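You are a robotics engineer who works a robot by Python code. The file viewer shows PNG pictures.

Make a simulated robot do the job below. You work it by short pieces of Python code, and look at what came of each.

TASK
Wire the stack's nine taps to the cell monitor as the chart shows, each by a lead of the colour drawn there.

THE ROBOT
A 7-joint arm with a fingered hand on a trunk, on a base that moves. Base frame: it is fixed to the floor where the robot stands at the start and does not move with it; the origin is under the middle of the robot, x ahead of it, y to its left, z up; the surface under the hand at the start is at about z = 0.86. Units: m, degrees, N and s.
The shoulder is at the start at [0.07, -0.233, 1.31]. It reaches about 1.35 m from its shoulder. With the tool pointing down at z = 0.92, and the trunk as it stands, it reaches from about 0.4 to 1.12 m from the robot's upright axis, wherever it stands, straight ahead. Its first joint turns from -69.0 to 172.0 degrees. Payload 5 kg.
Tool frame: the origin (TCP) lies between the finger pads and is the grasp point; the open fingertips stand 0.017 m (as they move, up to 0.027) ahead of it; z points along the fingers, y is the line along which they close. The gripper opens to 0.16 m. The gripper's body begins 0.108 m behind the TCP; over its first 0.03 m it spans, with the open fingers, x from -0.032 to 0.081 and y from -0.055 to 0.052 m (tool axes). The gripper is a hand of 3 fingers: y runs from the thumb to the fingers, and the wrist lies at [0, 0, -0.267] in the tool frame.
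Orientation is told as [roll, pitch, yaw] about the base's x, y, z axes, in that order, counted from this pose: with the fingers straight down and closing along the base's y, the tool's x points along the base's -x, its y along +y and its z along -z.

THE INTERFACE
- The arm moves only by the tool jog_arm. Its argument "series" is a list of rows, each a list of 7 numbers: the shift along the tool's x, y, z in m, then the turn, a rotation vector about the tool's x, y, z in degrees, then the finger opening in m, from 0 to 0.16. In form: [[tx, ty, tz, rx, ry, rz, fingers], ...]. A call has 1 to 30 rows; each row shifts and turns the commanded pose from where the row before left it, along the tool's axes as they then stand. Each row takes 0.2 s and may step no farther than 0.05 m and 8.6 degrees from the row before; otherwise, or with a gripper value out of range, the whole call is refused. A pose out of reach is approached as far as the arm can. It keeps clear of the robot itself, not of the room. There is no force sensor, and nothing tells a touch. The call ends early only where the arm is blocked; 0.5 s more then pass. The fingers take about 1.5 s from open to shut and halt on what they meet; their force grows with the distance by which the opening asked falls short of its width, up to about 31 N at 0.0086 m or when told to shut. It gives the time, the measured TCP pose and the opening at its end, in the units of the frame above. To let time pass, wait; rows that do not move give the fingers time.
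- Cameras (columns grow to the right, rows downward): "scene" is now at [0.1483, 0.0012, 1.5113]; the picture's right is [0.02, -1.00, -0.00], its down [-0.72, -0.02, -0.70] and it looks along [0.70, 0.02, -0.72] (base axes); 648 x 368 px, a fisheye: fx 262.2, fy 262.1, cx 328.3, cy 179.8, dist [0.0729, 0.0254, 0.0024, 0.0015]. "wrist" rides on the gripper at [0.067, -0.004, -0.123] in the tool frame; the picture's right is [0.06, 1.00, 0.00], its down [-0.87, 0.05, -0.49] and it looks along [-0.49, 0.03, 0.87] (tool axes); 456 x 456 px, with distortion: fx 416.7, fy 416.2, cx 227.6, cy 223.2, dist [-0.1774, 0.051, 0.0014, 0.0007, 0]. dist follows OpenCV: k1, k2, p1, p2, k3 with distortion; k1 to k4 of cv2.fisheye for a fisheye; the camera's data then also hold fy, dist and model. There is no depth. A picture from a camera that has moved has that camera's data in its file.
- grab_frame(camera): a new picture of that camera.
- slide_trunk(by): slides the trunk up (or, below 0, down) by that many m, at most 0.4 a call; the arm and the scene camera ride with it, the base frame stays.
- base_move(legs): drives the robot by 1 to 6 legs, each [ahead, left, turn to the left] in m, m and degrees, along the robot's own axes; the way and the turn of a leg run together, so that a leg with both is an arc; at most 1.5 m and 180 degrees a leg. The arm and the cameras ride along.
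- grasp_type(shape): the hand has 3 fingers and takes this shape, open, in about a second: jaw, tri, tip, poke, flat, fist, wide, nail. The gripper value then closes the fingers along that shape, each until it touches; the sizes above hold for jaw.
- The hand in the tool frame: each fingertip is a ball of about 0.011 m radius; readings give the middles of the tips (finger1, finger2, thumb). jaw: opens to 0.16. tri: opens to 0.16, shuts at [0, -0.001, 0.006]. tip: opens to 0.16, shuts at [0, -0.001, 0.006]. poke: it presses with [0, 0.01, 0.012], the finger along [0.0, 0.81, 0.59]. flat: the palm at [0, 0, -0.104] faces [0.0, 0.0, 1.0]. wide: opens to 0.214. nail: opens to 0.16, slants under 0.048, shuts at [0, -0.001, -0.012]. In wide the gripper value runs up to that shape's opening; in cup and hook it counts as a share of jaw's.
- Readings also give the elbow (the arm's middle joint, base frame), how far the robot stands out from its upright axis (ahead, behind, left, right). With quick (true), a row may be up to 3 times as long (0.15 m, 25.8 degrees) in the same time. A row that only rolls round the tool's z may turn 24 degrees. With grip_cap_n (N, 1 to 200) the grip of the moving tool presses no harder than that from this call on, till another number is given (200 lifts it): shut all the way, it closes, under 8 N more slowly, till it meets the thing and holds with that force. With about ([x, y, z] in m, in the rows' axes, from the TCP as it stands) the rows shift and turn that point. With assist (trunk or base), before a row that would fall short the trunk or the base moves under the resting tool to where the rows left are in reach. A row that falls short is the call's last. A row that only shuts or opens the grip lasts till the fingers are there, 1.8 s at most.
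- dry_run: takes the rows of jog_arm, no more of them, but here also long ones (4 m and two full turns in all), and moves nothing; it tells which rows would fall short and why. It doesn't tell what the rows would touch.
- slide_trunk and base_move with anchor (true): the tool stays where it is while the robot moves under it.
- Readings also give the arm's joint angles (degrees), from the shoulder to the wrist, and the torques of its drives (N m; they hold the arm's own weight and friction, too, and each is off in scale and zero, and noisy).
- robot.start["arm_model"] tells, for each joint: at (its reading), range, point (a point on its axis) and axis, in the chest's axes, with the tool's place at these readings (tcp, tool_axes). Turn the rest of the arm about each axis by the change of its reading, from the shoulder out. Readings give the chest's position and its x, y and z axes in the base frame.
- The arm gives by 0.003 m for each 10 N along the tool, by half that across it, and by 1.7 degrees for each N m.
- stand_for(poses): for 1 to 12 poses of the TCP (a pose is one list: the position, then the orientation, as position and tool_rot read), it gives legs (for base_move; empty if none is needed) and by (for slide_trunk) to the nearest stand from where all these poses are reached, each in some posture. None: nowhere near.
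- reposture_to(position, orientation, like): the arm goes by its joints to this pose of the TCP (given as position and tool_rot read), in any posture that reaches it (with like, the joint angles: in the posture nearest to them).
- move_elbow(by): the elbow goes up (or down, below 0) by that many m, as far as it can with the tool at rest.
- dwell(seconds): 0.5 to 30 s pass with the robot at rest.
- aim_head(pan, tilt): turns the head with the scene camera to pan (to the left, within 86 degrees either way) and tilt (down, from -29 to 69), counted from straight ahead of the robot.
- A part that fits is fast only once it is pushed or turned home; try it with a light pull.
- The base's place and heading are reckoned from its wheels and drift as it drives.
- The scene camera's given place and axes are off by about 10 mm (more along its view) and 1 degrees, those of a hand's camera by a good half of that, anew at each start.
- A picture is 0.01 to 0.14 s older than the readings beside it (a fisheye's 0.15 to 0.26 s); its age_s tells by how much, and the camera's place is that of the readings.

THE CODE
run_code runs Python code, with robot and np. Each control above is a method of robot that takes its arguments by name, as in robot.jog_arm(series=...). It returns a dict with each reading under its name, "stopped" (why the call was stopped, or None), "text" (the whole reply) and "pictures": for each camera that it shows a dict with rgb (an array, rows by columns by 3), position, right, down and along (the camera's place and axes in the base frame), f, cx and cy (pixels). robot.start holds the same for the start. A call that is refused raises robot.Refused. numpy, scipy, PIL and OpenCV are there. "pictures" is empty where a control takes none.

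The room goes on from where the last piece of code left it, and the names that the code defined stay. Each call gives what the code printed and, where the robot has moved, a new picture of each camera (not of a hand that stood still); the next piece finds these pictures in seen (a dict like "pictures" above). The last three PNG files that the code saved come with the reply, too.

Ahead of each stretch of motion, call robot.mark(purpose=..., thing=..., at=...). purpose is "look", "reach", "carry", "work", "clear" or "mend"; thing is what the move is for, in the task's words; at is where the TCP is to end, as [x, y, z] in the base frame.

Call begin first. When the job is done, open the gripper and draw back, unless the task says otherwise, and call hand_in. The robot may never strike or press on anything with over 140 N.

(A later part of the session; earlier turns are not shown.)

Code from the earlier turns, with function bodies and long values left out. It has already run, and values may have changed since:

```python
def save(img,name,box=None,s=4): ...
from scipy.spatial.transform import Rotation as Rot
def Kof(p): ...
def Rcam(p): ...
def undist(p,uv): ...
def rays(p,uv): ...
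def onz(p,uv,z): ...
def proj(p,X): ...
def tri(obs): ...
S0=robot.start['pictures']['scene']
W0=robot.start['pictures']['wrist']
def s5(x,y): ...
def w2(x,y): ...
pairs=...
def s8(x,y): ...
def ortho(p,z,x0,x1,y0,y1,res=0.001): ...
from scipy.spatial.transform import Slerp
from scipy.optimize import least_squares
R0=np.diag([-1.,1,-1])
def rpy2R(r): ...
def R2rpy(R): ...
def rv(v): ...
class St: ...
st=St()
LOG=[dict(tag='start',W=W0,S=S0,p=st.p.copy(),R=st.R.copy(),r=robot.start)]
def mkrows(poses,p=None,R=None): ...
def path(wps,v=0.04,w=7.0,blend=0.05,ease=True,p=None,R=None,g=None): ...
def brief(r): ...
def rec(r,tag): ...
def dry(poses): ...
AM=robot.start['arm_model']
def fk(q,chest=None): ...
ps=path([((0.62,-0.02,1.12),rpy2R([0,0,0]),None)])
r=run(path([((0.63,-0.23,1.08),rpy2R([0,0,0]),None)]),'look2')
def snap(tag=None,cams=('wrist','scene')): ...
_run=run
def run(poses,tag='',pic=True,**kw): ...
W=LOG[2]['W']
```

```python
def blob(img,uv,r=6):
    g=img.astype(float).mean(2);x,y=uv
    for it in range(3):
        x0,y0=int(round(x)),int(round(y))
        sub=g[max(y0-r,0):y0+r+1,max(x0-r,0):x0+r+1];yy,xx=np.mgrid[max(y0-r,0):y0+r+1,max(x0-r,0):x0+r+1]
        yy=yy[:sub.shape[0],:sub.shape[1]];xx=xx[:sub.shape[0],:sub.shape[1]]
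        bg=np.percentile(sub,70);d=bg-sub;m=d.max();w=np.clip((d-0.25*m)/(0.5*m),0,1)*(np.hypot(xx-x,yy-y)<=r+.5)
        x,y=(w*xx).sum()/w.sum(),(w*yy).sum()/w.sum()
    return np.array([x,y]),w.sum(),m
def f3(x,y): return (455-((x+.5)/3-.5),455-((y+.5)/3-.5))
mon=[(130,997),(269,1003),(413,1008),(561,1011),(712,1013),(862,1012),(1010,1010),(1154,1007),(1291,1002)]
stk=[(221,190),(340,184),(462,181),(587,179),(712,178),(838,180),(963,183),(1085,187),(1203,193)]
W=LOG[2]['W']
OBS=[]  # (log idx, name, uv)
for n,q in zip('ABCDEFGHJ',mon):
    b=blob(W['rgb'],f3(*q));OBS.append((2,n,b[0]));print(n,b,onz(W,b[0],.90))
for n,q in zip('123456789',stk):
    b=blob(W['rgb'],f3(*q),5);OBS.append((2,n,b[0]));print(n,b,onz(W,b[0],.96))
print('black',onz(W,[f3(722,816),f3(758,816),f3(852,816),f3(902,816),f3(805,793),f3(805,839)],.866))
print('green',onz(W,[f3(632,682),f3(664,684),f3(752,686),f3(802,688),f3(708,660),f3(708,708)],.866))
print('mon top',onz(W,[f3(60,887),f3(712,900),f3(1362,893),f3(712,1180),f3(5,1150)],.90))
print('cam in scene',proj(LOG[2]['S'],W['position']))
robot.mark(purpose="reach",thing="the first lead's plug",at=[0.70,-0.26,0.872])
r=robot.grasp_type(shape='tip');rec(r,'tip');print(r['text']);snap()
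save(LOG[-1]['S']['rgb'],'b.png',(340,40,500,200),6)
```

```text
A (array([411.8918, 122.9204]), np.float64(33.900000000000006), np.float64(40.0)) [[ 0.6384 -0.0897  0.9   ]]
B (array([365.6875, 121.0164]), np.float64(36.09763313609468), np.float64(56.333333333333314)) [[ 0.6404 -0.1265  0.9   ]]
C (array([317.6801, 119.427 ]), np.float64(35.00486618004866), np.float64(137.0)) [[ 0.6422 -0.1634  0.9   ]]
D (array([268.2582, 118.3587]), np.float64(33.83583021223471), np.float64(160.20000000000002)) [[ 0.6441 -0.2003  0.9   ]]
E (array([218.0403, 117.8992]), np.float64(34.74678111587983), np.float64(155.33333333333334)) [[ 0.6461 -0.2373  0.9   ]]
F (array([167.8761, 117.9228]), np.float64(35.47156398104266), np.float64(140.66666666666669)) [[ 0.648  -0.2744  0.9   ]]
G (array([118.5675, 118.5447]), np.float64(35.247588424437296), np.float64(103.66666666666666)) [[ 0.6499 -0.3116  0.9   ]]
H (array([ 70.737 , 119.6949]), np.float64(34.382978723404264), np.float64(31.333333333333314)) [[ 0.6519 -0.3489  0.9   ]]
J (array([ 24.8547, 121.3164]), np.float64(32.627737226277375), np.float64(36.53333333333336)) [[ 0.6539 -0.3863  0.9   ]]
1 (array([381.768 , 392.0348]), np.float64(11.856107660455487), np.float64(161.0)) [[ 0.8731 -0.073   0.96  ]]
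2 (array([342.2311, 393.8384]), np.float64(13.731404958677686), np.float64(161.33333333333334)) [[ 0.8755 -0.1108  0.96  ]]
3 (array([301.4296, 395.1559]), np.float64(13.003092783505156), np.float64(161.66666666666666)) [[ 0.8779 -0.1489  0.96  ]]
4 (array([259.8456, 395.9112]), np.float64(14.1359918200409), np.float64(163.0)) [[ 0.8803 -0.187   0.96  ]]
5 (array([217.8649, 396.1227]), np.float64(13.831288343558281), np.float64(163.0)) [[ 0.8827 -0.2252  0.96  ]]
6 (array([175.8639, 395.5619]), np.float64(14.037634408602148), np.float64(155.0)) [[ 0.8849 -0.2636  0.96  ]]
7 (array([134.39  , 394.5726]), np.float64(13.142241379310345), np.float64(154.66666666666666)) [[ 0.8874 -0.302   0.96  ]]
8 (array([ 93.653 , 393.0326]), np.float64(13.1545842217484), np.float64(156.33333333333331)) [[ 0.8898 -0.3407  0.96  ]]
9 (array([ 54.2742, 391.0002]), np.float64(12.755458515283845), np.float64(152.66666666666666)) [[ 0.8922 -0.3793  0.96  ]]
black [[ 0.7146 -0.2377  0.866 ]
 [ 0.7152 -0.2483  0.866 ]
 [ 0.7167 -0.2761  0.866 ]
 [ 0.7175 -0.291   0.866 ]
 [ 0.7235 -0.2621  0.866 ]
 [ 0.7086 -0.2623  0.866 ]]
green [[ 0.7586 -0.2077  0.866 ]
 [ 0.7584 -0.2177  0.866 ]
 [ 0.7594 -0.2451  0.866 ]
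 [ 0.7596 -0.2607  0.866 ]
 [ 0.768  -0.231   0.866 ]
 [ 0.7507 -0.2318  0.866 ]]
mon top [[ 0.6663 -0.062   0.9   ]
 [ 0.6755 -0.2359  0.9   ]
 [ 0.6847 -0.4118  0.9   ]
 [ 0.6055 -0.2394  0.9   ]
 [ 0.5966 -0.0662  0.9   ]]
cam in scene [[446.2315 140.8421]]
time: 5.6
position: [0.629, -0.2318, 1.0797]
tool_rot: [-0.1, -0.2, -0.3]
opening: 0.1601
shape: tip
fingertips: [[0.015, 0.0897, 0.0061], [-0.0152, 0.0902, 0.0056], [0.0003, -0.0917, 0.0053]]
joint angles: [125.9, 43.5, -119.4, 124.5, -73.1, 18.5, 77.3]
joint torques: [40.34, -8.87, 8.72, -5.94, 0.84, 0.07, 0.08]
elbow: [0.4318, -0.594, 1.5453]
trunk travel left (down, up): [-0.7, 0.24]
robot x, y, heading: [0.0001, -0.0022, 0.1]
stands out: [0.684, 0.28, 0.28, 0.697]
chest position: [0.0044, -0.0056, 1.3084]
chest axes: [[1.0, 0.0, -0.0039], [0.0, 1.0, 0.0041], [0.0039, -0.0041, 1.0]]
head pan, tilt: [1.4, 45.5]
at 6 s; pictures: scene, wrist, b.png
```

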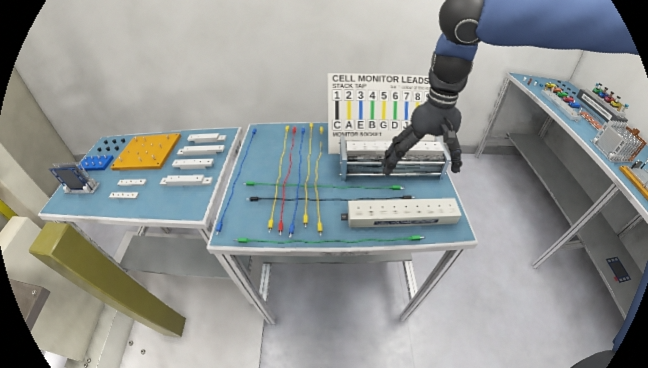

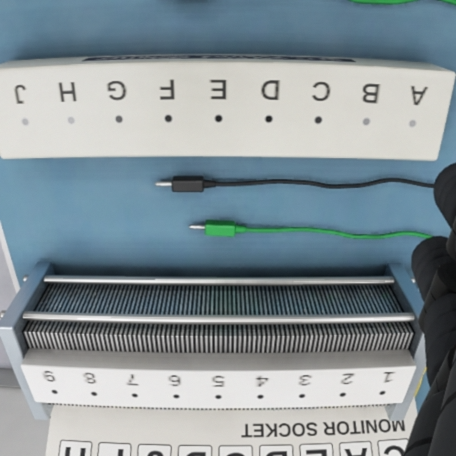

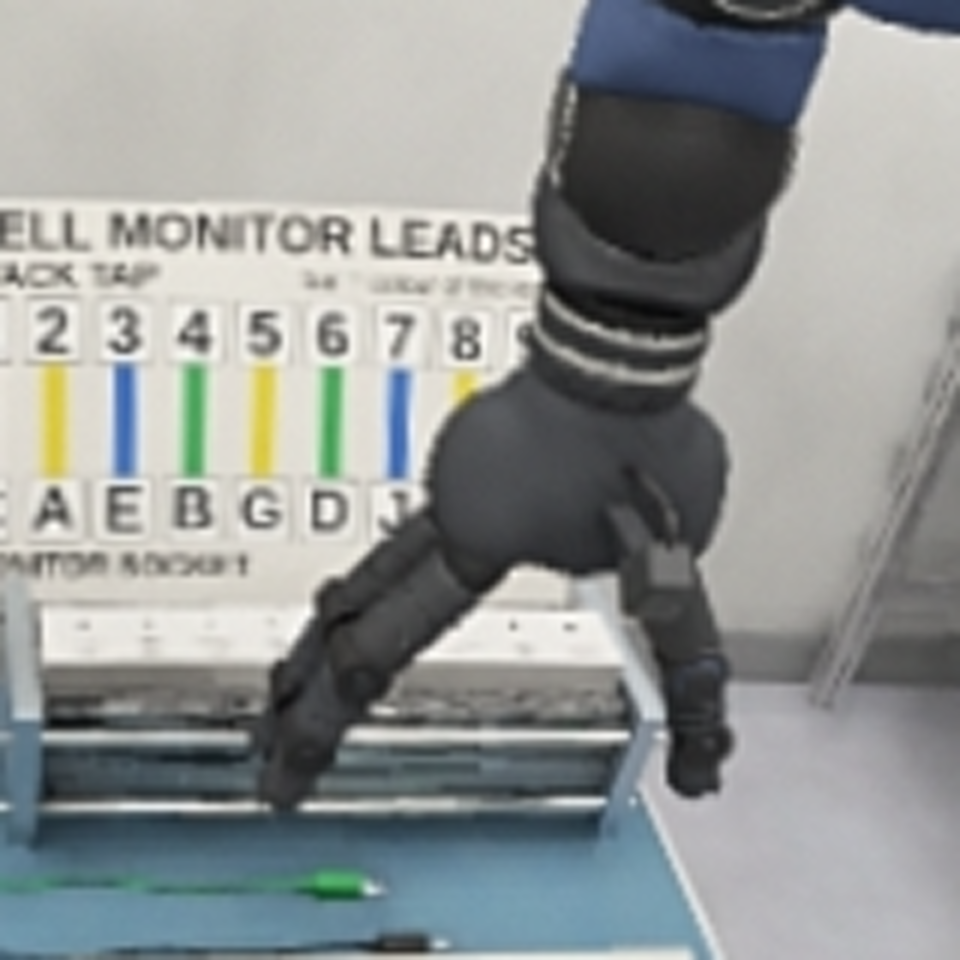

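```python
robot.mark(purpose="reach",thing="the black lead's right plug",at=[0.716,-0.262,0.872])
ps=path([((0.705,-0.245,1.00),rpy2R([0,-20,90]),0.03)])
dry(ps)
r=run(ps,'pre');print(r['fingertips'])
save(LOG[-1]['S']['rgb'],'b.png',(330,60,490,220),6)
save(LOG[-1]['W']['rgb'],'a.png',None,2)
```

```text
every row is in reach
fingertips at the last pose, as now bent (base frame): [[0.614, -0.256, 0.99], [0.614, -0.228, 1.0], [0.796, -0.243, 0.996]]
t 9.1 pos [0.7045, -0.2438, 1.0013] rot [-0.3, -20.2, 89.7] open 0.034 stop None q [116.5, 52.9, -122.6, 114.0, -55.6, 19.4, -27.1]
  idx 4 err mm [-0.5  1.2  1.3] deg [ 0.1993 -0.2823 -0.4031]
[[0.0147, 0.0276, 0.0062], [-0.0145, 0.027, 0.0063], [-0.0001, -0.0272, 0.0043]]
at 9 s; pictures: scene, wrist, b.png, a.png
```

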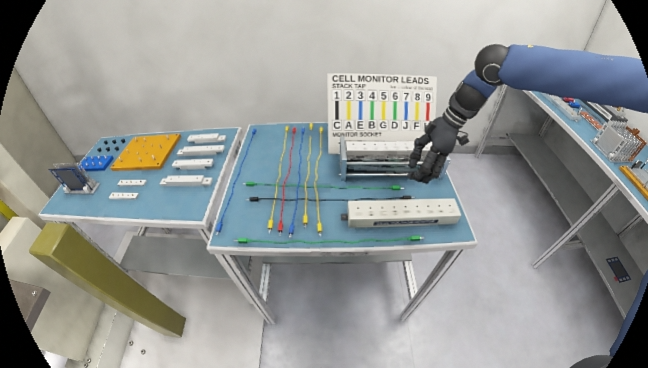

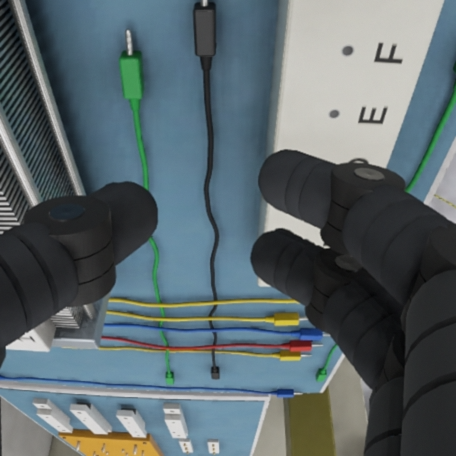

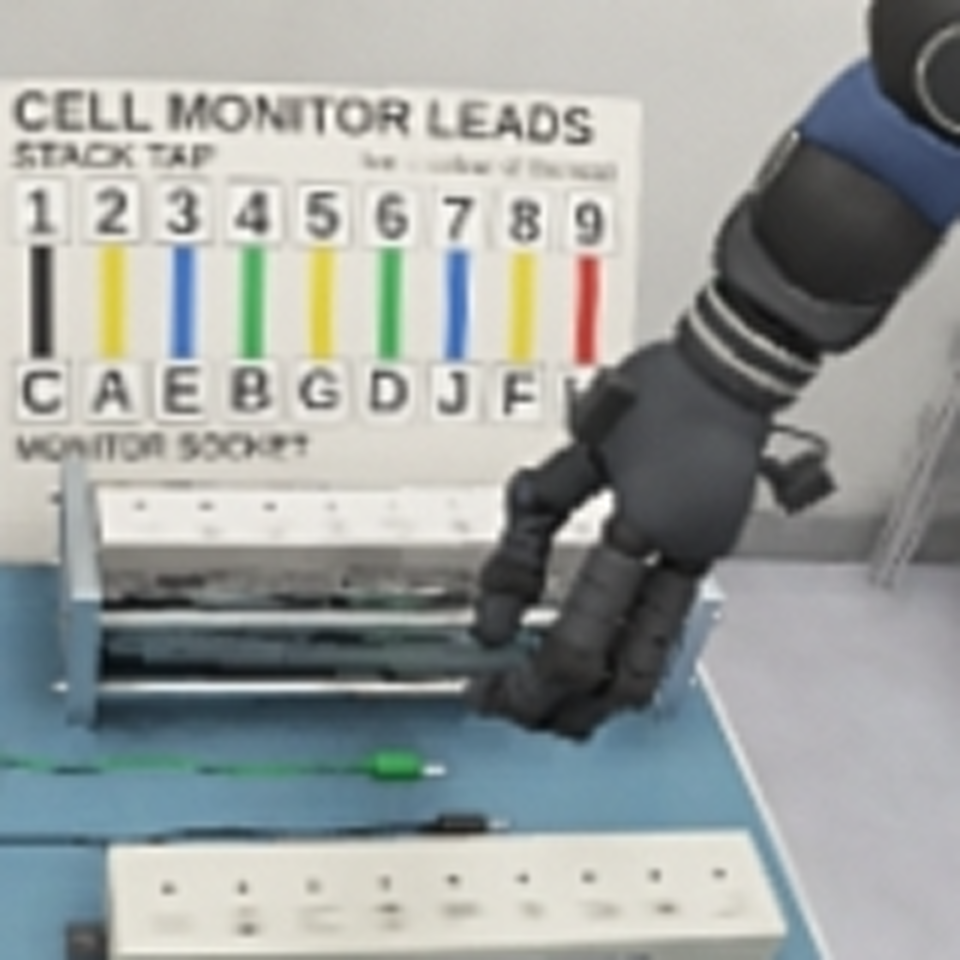

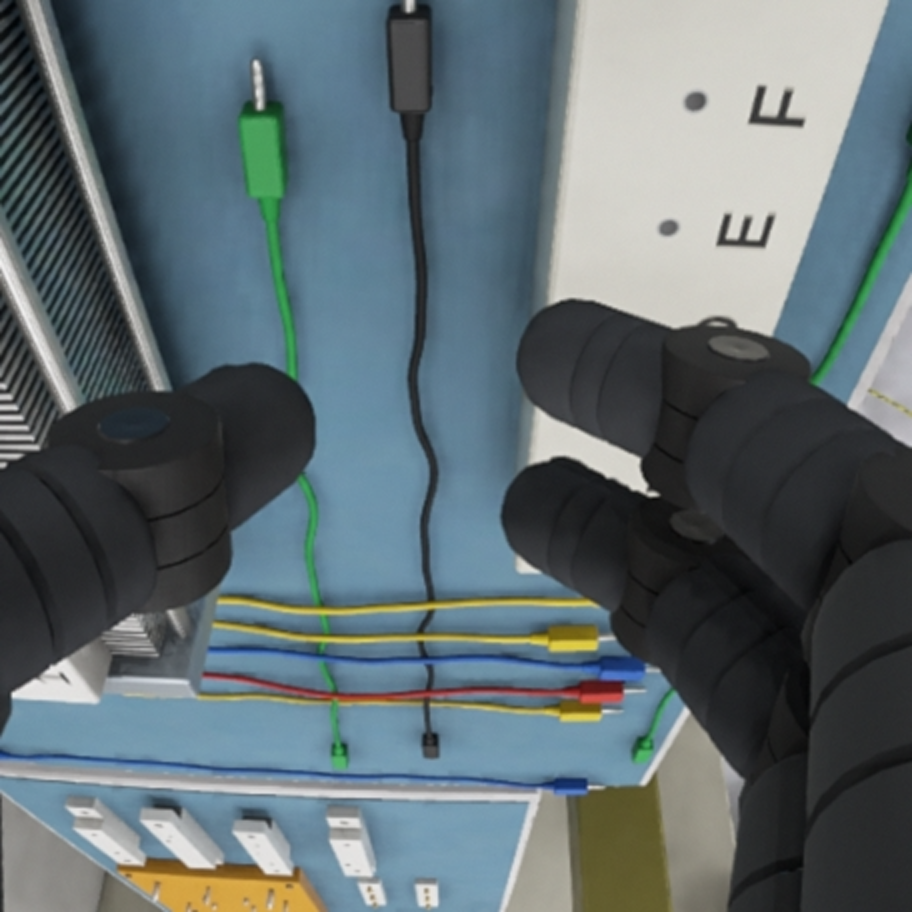

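```python
W=LOG[4]['W']
save(W['rgb'],'a.png',(100,0,380,130),5)
save(W['rgb'],'b.png',(220,130,456,400),5)
save(W['rgb'],'c.png',(0,150,230,400),5)
for i in (0,2,4):
    L=LOG[i];W=L['W'];print(L['R'].T@(W['position']-L['p']), (L['R'].T@Rcam(W)).T.ravel())
```

```text
[ 0.0662 -0.0049 -0.1226] [ 0.061   0.9981 -0.0021 -0.8679  0.052  -0.494  -0.4929  0.032   0.8695]
[ 0.0653 -0.0034 -0.1226] [ 0.0637  0.998  -0.     -0.869   0.0555 -0.4917 -0.4907  0.0313  0.8708]
[ 0.0662 -0.0051 -0.1214] [ 0.0643  0.9979 -0.0003 -0.8688  0.0558 -0.492  -0.4909  0.0319  0.8706]
at 9 s; pictures: a.png, b.png, c.png
```

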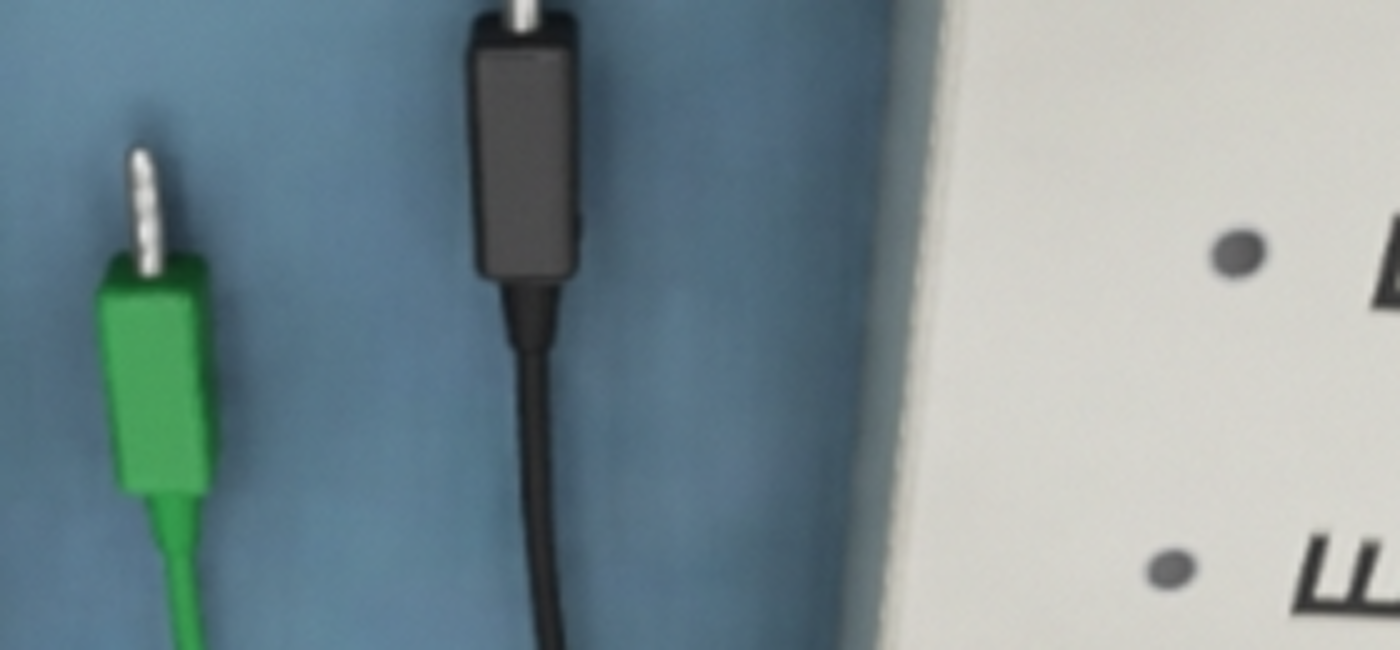

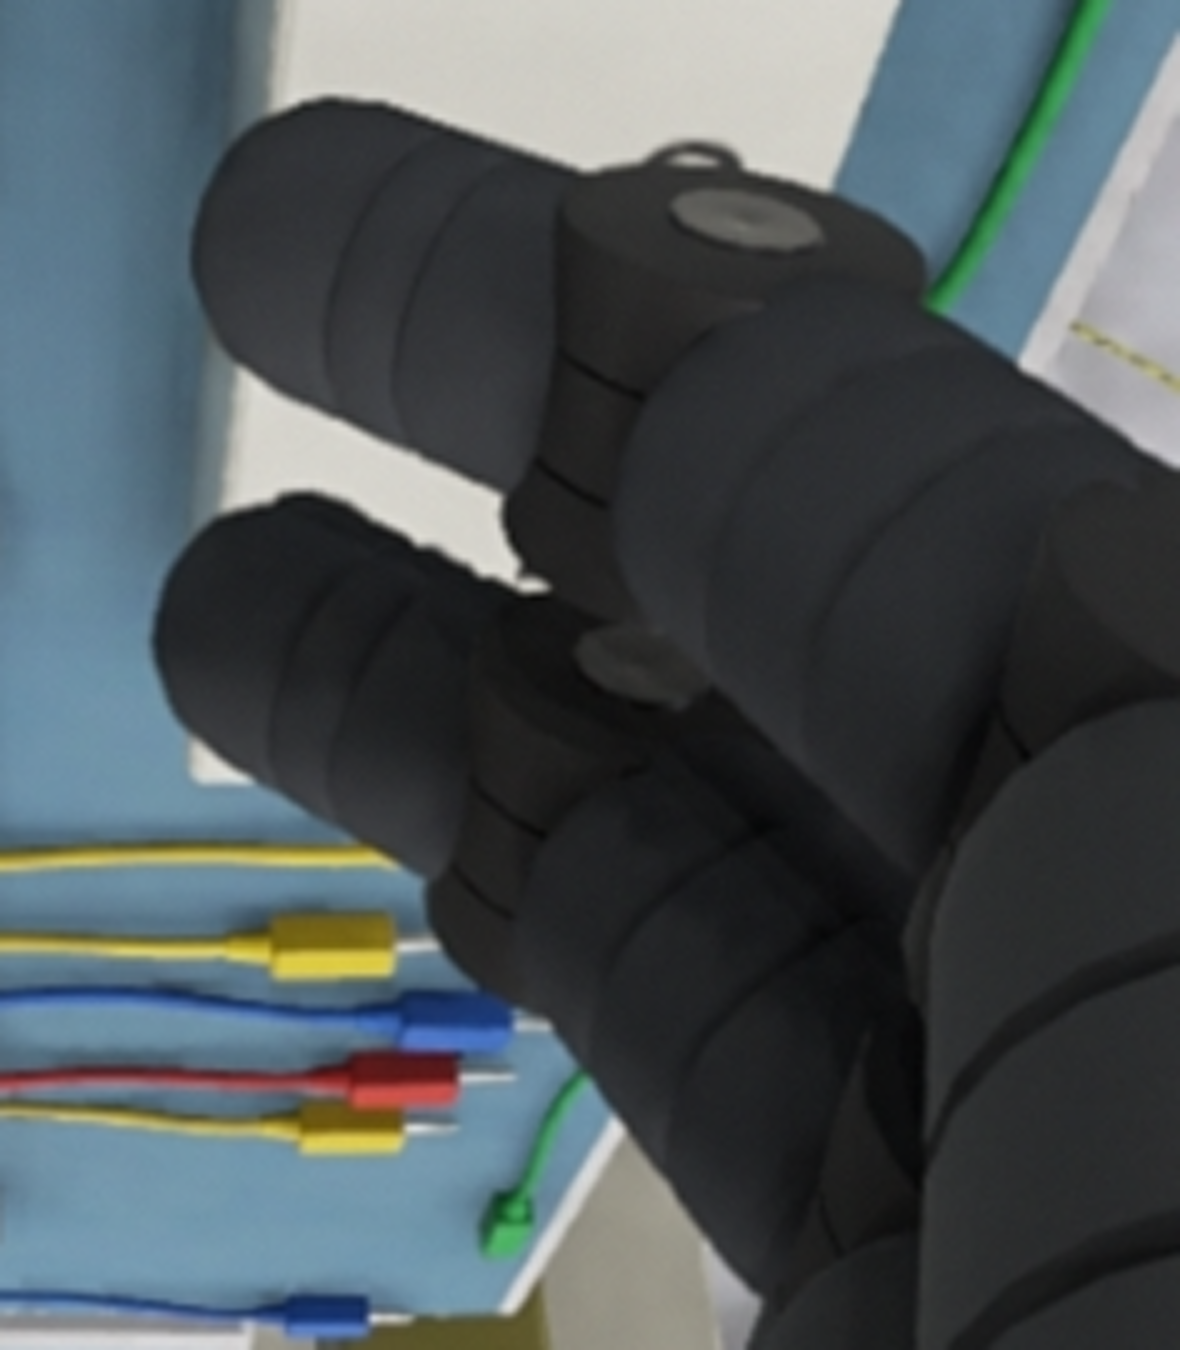

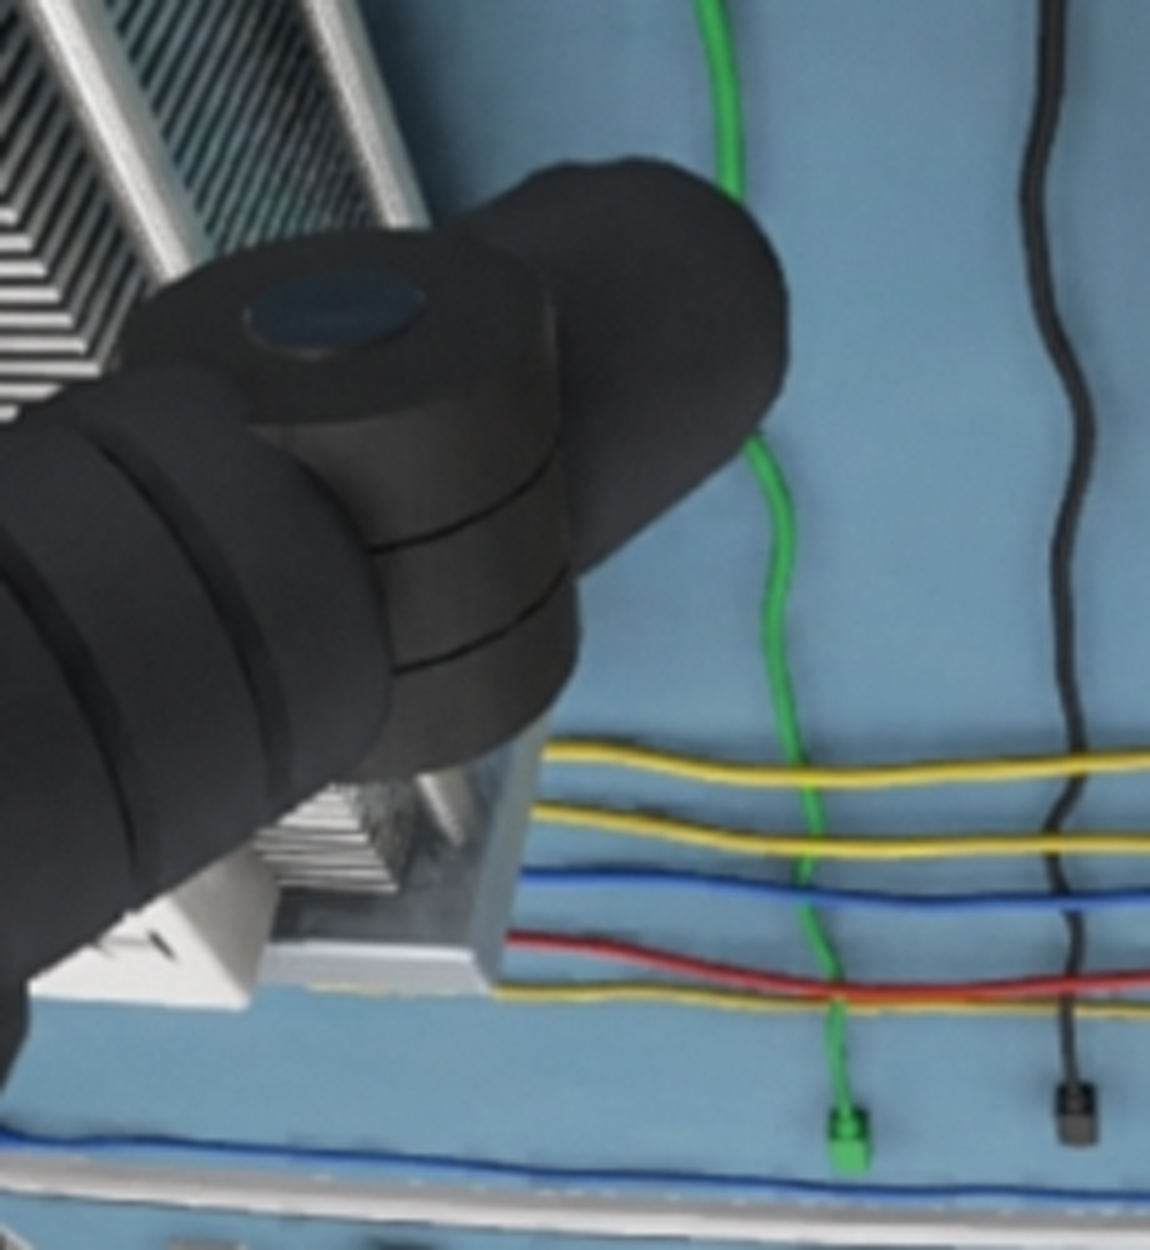

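```python
Rtc=np.mean([(LOG[i]['R'].T@Rcam(LOG[i]['W'])) for i in(0,2,4)],0);u_,s_,vt_=np.linalg.svd(Rtc);Rtc=u_@vt_
ttc=np.array([0.067,-0.004,-0.123])
def toolfromcam(W):
    R=Rcam(W)@Rtc.T; return np.array(W['position'])-R@ttc,R
for i in(0,2,3,4):
    L=LOG[i];p,R=toolfromcam(L['W']);print(i,p,R2rpy(R),'read',L['p'],'cmd',L.get('pc'))
def z5(x0,y0,s=5): return lambda x,y:(x0+(x+.5)/s-.5,y0+(y+.5)/s-.5)
A=z5(100,0);B=z5(220,130);C=z5(0,150)
W=LOG[4]['W']
OBS+=[(4,'F',blob(W['rgb'],A(1238,253),8)[0]),(4,'E',blob(W['rgb'],A(1170,568),8)[0])]
OBS+=[(4,'gRtip',A(141,149)),(2,'gRtip',f3(800,688)),(4,'gRboot',A(180,550)),(2,'gRboot',f3(632,682)),(4,'kRboot',A(531,348)),(2,'kRboot',f3(722,816)),
(4,'y2n',B(333,947)),(0,'y2n',w2(32,88)),(4,'y1n',B(350,1128)),(0,'y1n',w2(245,37)),(4,'gL',C(850,1140)),(0,'gL',w2(456,384)),(4,'kL',C(1077,1114)),(0,'kL',w2(402,253)),(4,'bLn',B(325,1315)),(0,'bLn',w2(608,12))]
SIL=[(4,0,B(*q)) for q in[(193,255),(208,320),(250,372),(215,185),(270,122)]]+[(4,1,B(*q)) for q in[(153,640),(168,700),(205,745),(172,575),(215,525)]]+[(4,2,C(*q)) for q in[(790,320),(775,250),(735,198),(778,395),(680,165)]]
def corr(W,c):
    W=dict(W);R=Rcam(W);W['position']=np.array(W['position'])+R@c[:3];R=R@rv(c[3:6]);W['right'],W['down'],W['along']=R.T;return W
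def toolcam(c):
    W=dict(W0);W['position']=ttc;W['right'],W['down'],W['along']=Rtc.T;return corr(W,c)
rows={'M':'ABCDEFGHJ','S':'123456789'}
def BA(verbose=True):
    names=sorted({n for _,n,_ in OBS if len(n)>1})
    def pts(x):
        P={}
        for k,(o,row) in enumerate(((6,rows['M']),(11,rows['S']))):
            c=x[o:o+3];a=np.radians(x[o+3]);pitch=x[o+4]
            for j,n in enumerate(row): P[n]=c+(j-4)*pitch*np.array([np.sin(a),-np.cos(a),0])
        for j,n in enumerate(names): P[n]=np.array([x[17+2*j],x[18+2*j],x[16]])
        return P
    x0=np.r_[np.zeros(6),.646,-.237,.9,3,.036,.88,-.225,.96,3,.036,.866]
    for n in names:
        i,_,uv=[o for o in OBS if o[1]==n][0]; x0=np.r_[x0,onz(LOG[i]['W'],uv,.866)[0,:2]]
    views=sorted({i for i,_,_ in OBS}); n0=len(x0); x0=np.r_[x0,np.zeros(6*len(views))]
    def res(x,split=False):
        P=pts(x);out=[];per={}
        for k,i in enumerate(views):
            W=corr(corr(LOG[i]['W'],x[:6]),x[n0+6*k:n0+6*k+6]);ob=[o for o in OBS if o[0]==i]
            e=proj(W,[P[o[1]] for o in ob])-np.array([o[2] for o in ob]);per[i]=e
            out+=list((e/np.array([0.25 if len(o[1])==1 else 0.8 for o in ob])[:,None]).ravel())
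            out+=list(x[n0+6*k:n0+6*k+3]/0.0004)+list(x[n0+6*k+3:n0+6*k+6]/0.08)
        T=toolcam(x[:6]);sl=[]
        for i,f,uv in SIL:
            d=rays(T,uv)[0];v=np.array(LOG[i]['r']['fingertips'][f])-T['position'];sl.append(np.linalg.norm(np.cross(d,v))-0.011)
        out+=list(np.array(sl)/0.0012)+list(x[:3]/0.004)+list(x[3:6]/0.5)+[(x[10]-x[15])/0.0001]
        return (per,sl) if split else np.array(out)
    s=least_squares(res,x0,loss='soft_l1',x_scale='jac');x=s.x
    sd=np.sqrt(np.diag(np.linalg.inv(s.jac.T@s.jac)))
    if verbose:
        print('cam',x[:6],'sd',sd[:6]);print('mon',x[6:11],sd[6:11]);print('stk',x[11:16],sd[11:16]);print('plug z',x[16],sd[16])
        per,sl=res(x,True);print({i:round(float(np.sqrt((e**2).mean())),2) for i,e in per.items()},np.array(sl)*1000)
        print('view corr',x[n0:].reshape(-1,6)*[1e3,1e3,1e3,1,1,1])
    return x,pts(x)
X,PT=BA();CC=X[:6]
T=toolcam(CC)
for xx in(0.025,0.026,0.027,0.028):
    def onx(uv,x): d=rays(T,uv)[0];return T['position']+d*(x-T['position'][0])/d[0]
    print(xx,onx(B(747,219),xx),onx(B(643,664),xx-.03),onx(C(335,308),xx-.015),onx(B(1180,570),xx))
W=corr(LOG[4]['W'],CC)
print(onz(W,[A(470,45),A(578,45),A(478,278),A(578,278),A(101,290),A(200,290),A(120,492),A(207,492)],X[16]+.006))
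```

```text
0 [0.6426 0.2621 1.1449] [-0.0199  0.1113 -0.0148] read [0.6416 0.263  1.1452] cmd None
2 [ 0.6305 -0.2311  1.0796] [-0.1487 -0.1466 -0.2584] read [ 0.6289 -0.2317  1.08  ] cmd [ 0.63 -0.23  1.08]
3 [ 0.6306 -0.2312  1.0792] [-0.139  -0.1167 -0.2524] read [ 0.629  -0.2318  1.0797] cmd [ 0.63 -0.23  1.08]
4 [ 0.7056 -0.2426  1.    ] [ -0.3587 -20.1644  89.7777] read [ 0.7045 -0.2438  1.0013] cmd [ 0.705 -0.245  1.   ]
cam [ 0.0059 -0.0028  0.0002 -0.1365  0.5359  0.2528] sd [0.0006 0.0008 0.0014 0.192  0.131  0.1861]
mon [ 0.6426 -0.228   0.907   2.8835  0.0361] [0.0007 0.0006 0.0014 0.209  0.0002]
stk [ 0.8623 -0.217   0.974   2.8294  0.0361] [0.0016 0.0009 0.0018 0.2527 0.0002]
plug z 0.8699351136165646 0.0018382480480127398
{0: 0.09, 2: 0.16, 4: 0.2} [-0.3825 -0.5299 -0.764  -0.6254 -0.3738 -0.8014 -0.1996  0.2226 -1.7556 -2.1685 -0.4876 -0.2346 -0.0022 -0.128   0.3616]
view corr [[-0.0025 -0.024  -0.0126  0.0087 -0.0007 -0.0036]
 [ 0.2155  0.3676  0.0546 -0.1047  0.0209 -0.0103]
 [ 0.2923 -0.2083 -0.0904  0.0494  0.0326  0.0226]]
0.025 [ 0.025   0.0485 -0.0079] [-0.005   0.0472 -0.0117] [ 0.01   -0.0415 -0.0138] [ 0.025   0.0571 -0.0467]
0.026 [ 0.026   0.0475 -0.0104] [-0.004   0.0466 -0.0132] [ 0.011  -0.0408 -0.0156] [ 0.026   0.0558 -0.0484]
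0.027 [ 0.027   0.0464 -0.013 ] [-0.003   0.046  -0.0146] [ 0.012  -0.0401 -0.0174] [ 0.027   0.0546 -0.05  ]
0.028 [ 0.028   0.0454 -0.0155] [-0.002   0.0454 -0.0161] [ 0.013  -0.0393 -0.0192] [ 0.028   0.0534 -0.0517]
[[ 0.719  -0.2655  0.8759]
 [ 0.7079 -0.2661  0.8759]
 [ 0.7179 -0.2391  0.8759]
 [ 0.7069 -0.2397  0.8759]
 [ 0.7603 -0.2359  0.8759]
 [ 0.749  -0.2362  0.8759]
 [ 0.761  -0.209   0.8759]
 [ 0.7504 -0.2094  0.8759]]
at 9 s; pictures: none, as the robot has not moved
```

```python
def nrm(v): v=np.array(v,float);return v/np.linalg.norm(v)
TH=np.arcsin(0.015/0.033)
U=np.array([-np.sin(TH),np.cos(TH),0]);V=np.array([np.cos(TH),np.sin(TH),0]);Z=np.array([0,0,1.])   # V: toward the raised finger (F1, camera side)
M0=np.array([-0.0075,0,0.0055])
def plugaxes(lean):
    l=np.radians(lean);a=np.sin(l)*Z+np.cos(l)*V;top=np.sin(l)*V-np.cos(l)*Z
    return np.array([a,np.cross(top,a),top]).T   # columns: pin dir, left, top (tool frame)
def hand(g,g1=None):
    g1=g if g1 is None else g1; S=[]
    def chain(pts,rad,name):
        for (a,b),r in zip(zip(pts[:-1],pts[1:]),rad):
            for t in np.linspace(0,1,8): S.append((*(np.array(a)*(1-t)+np.array(b)*t),r,name))
    for x,gg,nm in((.015,g1,1),(-.015,g,2)):
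        y=gg/2+.0108
        chain([(x,y,.006),(x,y+.0205,-.013),(x,y*.8+.033,-.05),(x,.04,-.105)],[.011,.012,.013],nm)
    y=g/2+.0108
    chain([(0,-y,.005),(0,-y-.015,-.017),(0,-y*.7-.032,-.055),(0,-.04,-.105)],[.011,.012,.013],3)
    chain([(0,-.022,-.14),(0,.022,-.14)],[.036],4);chain([(0,0,-.17),(0,0,-.30)],[.045],5);chain([(.067,0,-.123),(.06,0,-.135)],[.016],6)
    return np.array(S)
def Rpick(az,lean):
    d=np.array([np.cos(np.radians(az)),np.sin(np.radians(az)),0]);Pw=np.array([d,np.cross([0,0,1],d),[0,0,1]]).T
    return Pw@plugaxes(lean).T
def Rins(az,lean,A=None):
    """az: direction (base) toward which the hand leans"""
    t=np.array([np.cos(np.radians(az)),np.sin(np.radians(az)),0]);a=np.array([0,0,-1.]);Pw=np.array([a,np.cross(t,a),t]).T
    return Pw@(plugaxes(lean) if A is None else A).T
def boxd(P,c,h,R=np.eye(3)):
    q=np.abs((P-c)@R)-h;return np.linalg.norm(np.maximum(q,0),axis=1)+np.minimum(q.max(1),0)
for lean in(45,55):
  print('lean',lean,'pick rpy',R2rpy(Rpick(180,lean)))
  for az in(270,255,240,230,220,210,200,180,150,135,120,90):
    R=Rins(az,lean);t=np.array([np.cos(np.radians(az)),np.sin(np.radians(az)),0]);M=np.array([0,0,.025])+.005*t
    o=[]
    for g,g1 in((.008,.002),(.016,.016)):
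        H=hand(g,g1);P=(H[:,:3]-M0)@R.T+M;Rn=rv([0,0,az])
        for y in(-.036,.036,-.072,.072):
            d=np.minimum(boxd(P,np.array([0,y,.014]),np.array([.006,.006,.014]),Rn),boxd(P,np.array([0,y,.033]),np.array([.003,.003,.005])))-H[:,3]
            o.append('%5.1f/%d'%(d.min()*1e3,H[d.argmin(),4]))
        o.append('z %.1f |'%((P[:,2]-H[:,3]).min()*1e3))
    print(az,R2rpy(R).round(),*o)
```

```text
lean 45 pick rpy [24.444  39.0381 35.8175]
270 [-24. -39. 126.]  -9.3/1  25.3/2   6.9/1  60.5/2 z -4.3 |  -7.1/1  25.9/3  11.7/1  60.5/3 z -6.6 |
255 [-24. -39. 111.]  -4.0/1  22.5/2  24.0/1  57.2/2 z -4.3 |  -0.4/1  24.1/2  29.0/1  58.5/2 z -6.6 |
240 [-24. -39.  96.]   1.5/1  18.9/2  26.7/3  51.5/2 z -4.3 |   7.2/3  20.1/2  28.2/3  52.1/2 z -6.6 |
230 [-24. -39.  86.]  -0.1/3  15.3/2  22.8/3  47.8/2 z -4.3 |   2.6/3  16.5/2  23.4/3  47.7/2 z -6.6 |
220 [-24. -39.  76.]  -4.7/3  11.4/2  21.3/3  44.5/2 z -4.3 |  -2.7/3  12.1/2  20.8/3  43.6/2 z -6.6 |
210 [-24. -39.  66.]  -6.7/3   7.8/2  21.4/3  41.8/2 z -4.3 |  -7.1/3   7.7/2  20.1/3  40.0/2 z -6.6 |
200 [-24. -39.  56.]  -6.5/3   4.7/2  23.1/3  38.0/2 z -4.3 |  -7.6/3   3.5/2  20.9/3  36.3/2 z -6.6 |
180 [-24. -39.  36.]  -0.6/3  -1.8/2  29.4/3  24.5/2 z -4.3 |  -3.4/3  -3.7/2  26.5/3  22.1/2 z -6.6 |
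150 [-24. -39.   6.]   8.3/3 -12.4/2  41.7/3   8.0/2 z -4.3 |   5.8/3 -12.7/2  38.4/3   4.7/2 z -6.6 |
135 [-24. -39.  -9.]  13.9/3  -9.4/2  46.7/3   0.7/2 z -4.3 |  12.5/3  -9.2/2  43.9/3  -1.9/2 z -6.6 |
120 [-24. -39. -24.]  19.5/3 -11.3/1  52.1/3  -6.7/1 z -4.3 |  18.2/3 -13.3/1  50.2/3 -12.0/1 z -6.6 |
90 [-24. -39. -54.]  25.3/2  -9.3/1  60.5/2   6.9/1 z -4.3 |  25.9/3  -7.1/1  60.5/3  11.7/1 z -6.6 |
lean 55 pick rpy [32.9899 46.8561 41.6595]
270 [-18. -31. 122.] -11.5/1  25.3/2   8.3/1  60.5/2 z -1.0 |  -9.1/1  25.6/3  11.9/1  60.2/3 z -2.8 |
255 [-18. -31. 107.]  -6.1/1  22.5/2  23.9/1  57.3/2 z -1.0 |  -1.1/1  24.3/2  27.5/1  58.8/2 z -2.8 |
240 [-18. -31.  92.]   1.3/1  18.9/2  32.2/1  51.6/2 z -1.0 |   7.5/1  20.4/2  35.0/3  52.4/2 z -2.8 |
230 [-18. -31.  82.]   2.7/3  15.3/2  29.1/3  47.9/2 z -1.0 |   5.2/3  16.8/2  29.8/3  47.9/2 z -2.8 |
220 [-18. -31.  72.]  -1.8/3  11.5/2  26.2/3  44.6/2 z -1.0 |   0.2/3  12.4/2  25.8/3  43.8/2 z -2.8 |
210 [-18. -31.  62.]  -4.8/3   7.8/2  25.1/3  41.7/2 z -1.0 |  -4.4/3   7.9/2  23.6/3  40.2/2 z -2.8 |
200 [-18. -31.  52.]  -5.2/3   4.8/2  25.2/3  37.6/2 z -1.0 |  -6.7/3   3.7/2  23.1/3  36.0/2 z -2.8 |
180 [-18. -31.  32.]  -0.6/3  -2.2/2  29.2/3  24.3/2 z -1.0 |  -3.9/3  -3.8/2  25.8/3  21.9/2 z -2.8 |
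150 [-18. -31.   2.]   8.3/3 -12.7/2  40.7/3   9.8/2 z -1.0 |   5.5/3 -12.4/2  37.4/3   6.3/2 z -2.8 |
135 [-18. -31. -13.]  13.9/3  -6.9/2  46.6/3   7.2/2 z -1.0 |  12.2/3  -8.0/2  43.6/3   4.3/2 z -2.8 |
120 [-18. -31. -28.]  19.4/3  -9.7/1  52.0/3  -4.8/1 z -1.0 |  17.9/3 -12.1/1  49.9/3  -9.3/1 z -2.8 |
90 [-18. -31. -58.]  25.3/2 -11.5/1  60.5/2   8.3/1 z -1.0 |  25.6/3  -9.1/1  60.2/3  11.9/1 z -2.8 |
at 9 s; pictures: none, as the robot has not moved
```

```python
W0c=corr(W0,CC);ZT=0.863
SO=[(s5(275,695),PT['kL']),(s5(256,618),PT['gL']),(s5(533,795),PT['y2n']),(s5(357,820),PT['y1n']),(s5(100,833),PT['bLn'])]
for k in('y1far','redfar','bluefar','y2far','y3far'):
    P=onz(W0c,pairs[k][1],X[16])[0];print(k,P);SO.append((pairs[k][0],P))
for n,q in zip('ABCDEFGHJ',[(315,1144),(413,1144),(509,1142),(603,1140),(695,1136),(787,1133),(875,1130),(962,1128),(1046,1126)]): SO.append((s8(*q),PT[n]))
for n,q in zip('123456789',[(277,633),(365,634),(449,635),(531,636),(614,638),(696,638),(776,638),(853,638),(927,638)]): SO.append((s8(*q),PT[n]))
f=lambda c:np.r_[(proj(corr(S0,c),[p for _,p in SO])-np.array([u for u,_ in SO])).ravel()/.4,c[:3]/.01,c[3:]/1]
s=least_squares(f,np.zeros(6));CS=s.x;print(CS,np.abs(s.fun[:-6]).max()*.4,np.abs(s.fun[:-6]).mean()*.4)
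S0c=corr(S0,CS)
print('near plugs',onz(S0c,[s5(357,820),s5(407,828),s5(465,835),s5(533,795),s5(604,835),s5(218,901),s5(1082,891)],.869))
print('knob',onz(S0c,[s8(178,1192),s8(178,1242),s8(235,1192)],.89))
print('mon',onz(S0c,[s8(243,1238),s8(1133,1203),s8(238,1088),s8(1088,1070)],.907),onz(S0c,[s8(243,1300),s8(1100,1262)],ZT))
print('chart base',onz(S0c,[s8(80,712)],ZT),onz(W0c,[w2(35,603),w2(97,792)],ZT))
W2c=corr(LOG[2]['W'],CC)
print('stack corner',tri([(S0c,s8(222,758)),(corr(LOG[4]['W'],CC),C(470,950))]), onz(W2c,[f3(205,577),f3(1225,583)],ZT))
print('right plate',tri([(S0c,s8(1020,760)),(W2c,f3(1330,385))]),tri([(S0c,s8(936,585)),(W2c,f3(1228,112))]))
print('strip',onz(W2c,[f3(122,268),f3(1302,275),f3(163,160),f3(1262,165)],.974))
print('chart',tri([(S0c,s8(113,572)),(W2c,f3(158,115))]),tri([(S0c,s8(500,540)),(W2c,f3(643,60))]))
for x in(1.0,1.03,1.06,1.09):
    d=rays(S0c,s8(68,66))[0];print(S0c['position']+d*(x-S0c['position'][0])/d[0])
print('table',onz(S0c,[s5(45,935),s5(1390,915)],ZT), onz(W0c,[w2(565,826)],ZT))
def tcp(M,R): return np.array(M)-R@M0
def one(p,R,g=.02): 
    ps=path([(p,R,g)],v=.1,w=15,ease=False);r=robot.dry_run(series=mkrows(ps));return r['text'].split('fingertips')[0].strip()
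for nm,M,R in[('near',(.62,.07,.874),Rpick(180,55)),('tap1',PT['1']+[0,0,.025],Rins(237,55)),('tap9',PT['9']+[0,0,.025],Rins(237,55)),('A',PT['A']+[0,0,.025],Rins(237,55)),('J',PT['J']+[0,0,.025],Rins(237,55)),('far',(1.1,.09,.874),Rpick(0,55)),('mid+X',(.8,.09,.874),Rpick(0,55)),('+Y',(.7,.24,.874),Rpick(90,55)),('+Y2',(.66,.06,.874),Rpick(90,55)),('-Y',(.7,.1,.874),Rpick(270,55))]:
    print(nm,one(tcp(M,R),R))
```

```text
y1far [1.0995 0.2001 0.8699]
redfar [1.0883 0.167  0.8699]
bluefar [1.0841 0.1284 0.8699]
y2far [1.1204 0.0957 0.8699]
y3far [1.0924 0.0499 0.8699]
[ 0.0084  0.002   0.005   0.693  -0.2167 -0.6293] 0.5447892521987399 0.15685787423089667
near plugs [[ 0.5939  0.1767  0.869 ]
 [ 0.5899  0.1455  0.869 ]
 [ 0.5867  0.1102  0.869 ]
 [ 0.6179  0.0727  0.869 ]
 [ 0.5905  0.0284  0.869 ]
 [ 0.5315  0.2489  0.869 ]
 [ 0.5564 -0.2517  0.869 ]]
knob [[ 0.625  -0.0334  0.89  ]
 [ 0.6022 -0.0335  0.89  ]
 [ 0.6257 -0.0545  0.89  ]]
mon [[ 0.5922 -0.0557  0.907 ]
 [ 0.612  -0.3985  0.907 ]
 [ 0.6618 -0.0553  0.907 ]
 [ 0.6792 -0.4     0.907 ]] [[ 0.596  -0.0588  0.863 ]
 [ 0.6163 -0.4032  0.863 ]]
chart base [[0.9342 0.0121 0.863 ]] [[0.9341 0.0146 0.863 ]
 [1.1282 0.0209 0.863 ]]
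stack corner (array([ 0.7911, -0.0485,  0.959 ]), [array([-0. , -0.1]), array([ 0.2, -0.2])]) [[ 0.7912 -0.0492  0.863 ]
 [ 0.8076 -0.3956  0.863 ]]
right plate (array([ 0.8022, -0.3879,  0.9642]), [array([ 0.1, -0. ]), array([ 0.4, -0.1])]) (array([ 0.9266, -0.3847,  0.9638]), [array([-0.,  0.]), array([-0.1,  0.1])])
strip [[ 0.8197 -0.0537  0.974 ]
 [ 0.8348 -0.3839  0.974 ]
 [ 0.8686 -0.0505  0.974 ]
 [ 0.8843 -0.383   0.974 ]]
chart (array([ 0.9611, -0.0022,  0.9269]), [array([-0.,  0.]), array([0. , 0.1])]) (array([ 0.9816, -0.187 ,  0.937 ]), [array([-0.1,  0.4]), array([-0.2,  1.4])])
[1.     0.0213 1.1627]
[1.03   0.0223 1.1506]
[1.06   0.0233 1.1385]
[1.09   0.0243 1.1263]
table [[ 0.5026  0.3517  0.863 ]
 [ 0.539  -0.4511  0.863 ]] [[1.1407 0.3911 0.863 ]]
near every row is in reach
tap1 every row is in reach
tap9 every row is in reach
A every row is in reach
J every row is in reach
far every row is in reach
mid+X every row is in reach
+Y every row is in reach
+Y2 every row is in reach
-Y would fall short: row 6 (row 6: joint 2, 5 at its end (1 is at the shoulder); short by 0.054 m and 12.0 degrees; no clear posture reaches the last pose from here; it does with the base 0.141 m ahead and 0.141 to the left; it does with the tool turned by [27.0, 8.0, -11.0] degrees about the base axes; with assist the robot looks for a place from which the rows are in reach)
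at 9 s; pictures: scene, wrist
```

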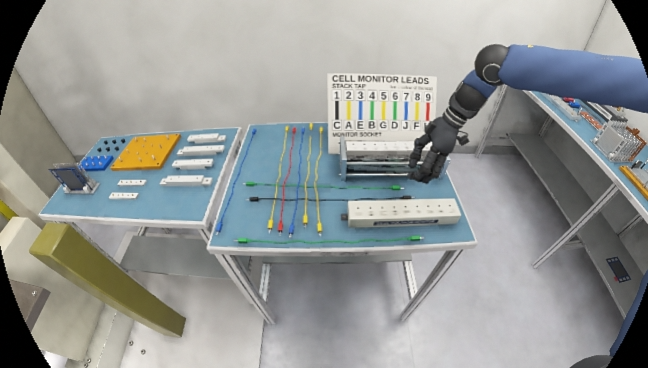

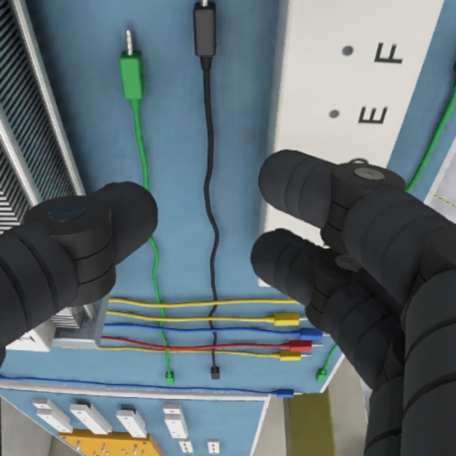

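```python
Rz=lambda a:rv([0,0,a])
PLUGGED={}
def world():
    Wd={'mon':(np.array([.637,-.228,.884]),np.array([.036,.174,.023]),Rz(2.9)),'knob':(np.array([.616,-.044,.885]),np.array([.013,.012,.013]),Rz(2.9)),
     'stack':(np.array([.857,-.217,.913]),np.array([.064,.182,.051]),Rz(2.9)),'strip':(np.array([.852,-.217,.96]),np.array([.026,.167,.014]),Rz(2.9)),
     'chart':(np.array([1.00,-.17,1.01]),np.array([.008,.195,.16]),Rz(2.9)@rv([0,20,0])),'chart2':(np.array([1.08,-.17,1.0]),np.array([.008,.195,.16]),Rz(2.9)@rv([0,-20,0])),
     'table':(np.array([.83,-.03,ZT-.03]),np.array([.32,.41,.03]),Rz(2.9)),'table2':(np.array([.85,.75,ZT-.01]),np.array([.32,.36,.035]),Rz(2.9))}
    for n,az in PLUGGED.items(): Wd['p'+n]=(PT[n]+[0,0,.016],np.array([.006,.006,.016]),Rz(az))
    return Wd
def clear(poses,show=True):
    Wd=world();best={}
    for k,(p,R,g) in enumerate(poses):
        H=hand(max(g,.008));P=H[:,:3]@R.T+p
        for n,(c,h,Rb) in Wd.items():
            d=boxd(P,c,h,Rb)-H[:,3]
            if n not in best or d.min()<best[n][0]: best[n]=(d.min(),k,int(H[d.argmin(),4]))
    if show: print('rows',len(poses),'clear:',{n:(round(v[0]*1e3,1),v[1],v[2]) for n,v in best.items() if v[0]<.04})
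    return best
def drytxt(poses):
    k=max(1,int(np.ceil(len(poses)/30))); ps=poses[::-1][::k][::-1]
    t=robot.dry_run(series=mkrows(ps))['text'].split('fingertips')[0].strip();return t
def go(wps,tag='',minclear=-1,**kw):
    rk={k:kw.pop(k) for k in('grip_cap_n','pic') if k in kw}
    ps=path(wps,**kw);b=clear(ps);t=drytxt(ps)
    if 'every row' not in t: raise Exception(t)
    if min(v[0] for v in b.values())<minclear: raise Exception('too close')
    return run(ps,tag,**rk)
Rp=Rpick(182,55);M=np.array([.628,.073,.874])
robot.mark(purpose="reach",thing="the near plug of a yellow lead",at=list(tcp(M,Rp)))
Rmid=Slerp([0,1],Rot.from_matrix([st.R,Rp]))(.55).as_matrix()
r=go([((.66,-.08,1.02),Rmid,.026),(tcp(M+[.012,0,.06],Rp),Rp,.022)],'y2pre',minclear=.02)
print(r['fingertips'])
save(LOG[-1]['W']['rgb'],'a.png',None,3)
```

```text
rows 14 clear: {}
t 13.1 pos [0.6397, 0.0692, 0.9435] rot [33.2, 46.6, 43.7] open 0.0236 stop None q [106.4, -7.7, -142.1, 73.5, -71.1, 82.7, 29.0]
  idx 5 err mm [-1.0922 -0.4165  0.873 ] deg [ 0.281  -0.0857 -0.1124]
[[0.0154, 0.0224, 0.0061], [-0.0149, 0.0217, 0.0064], [0.0007, -0.0226, 0.004]]
at 13 s; pictures: scene, wrist, a.png
```

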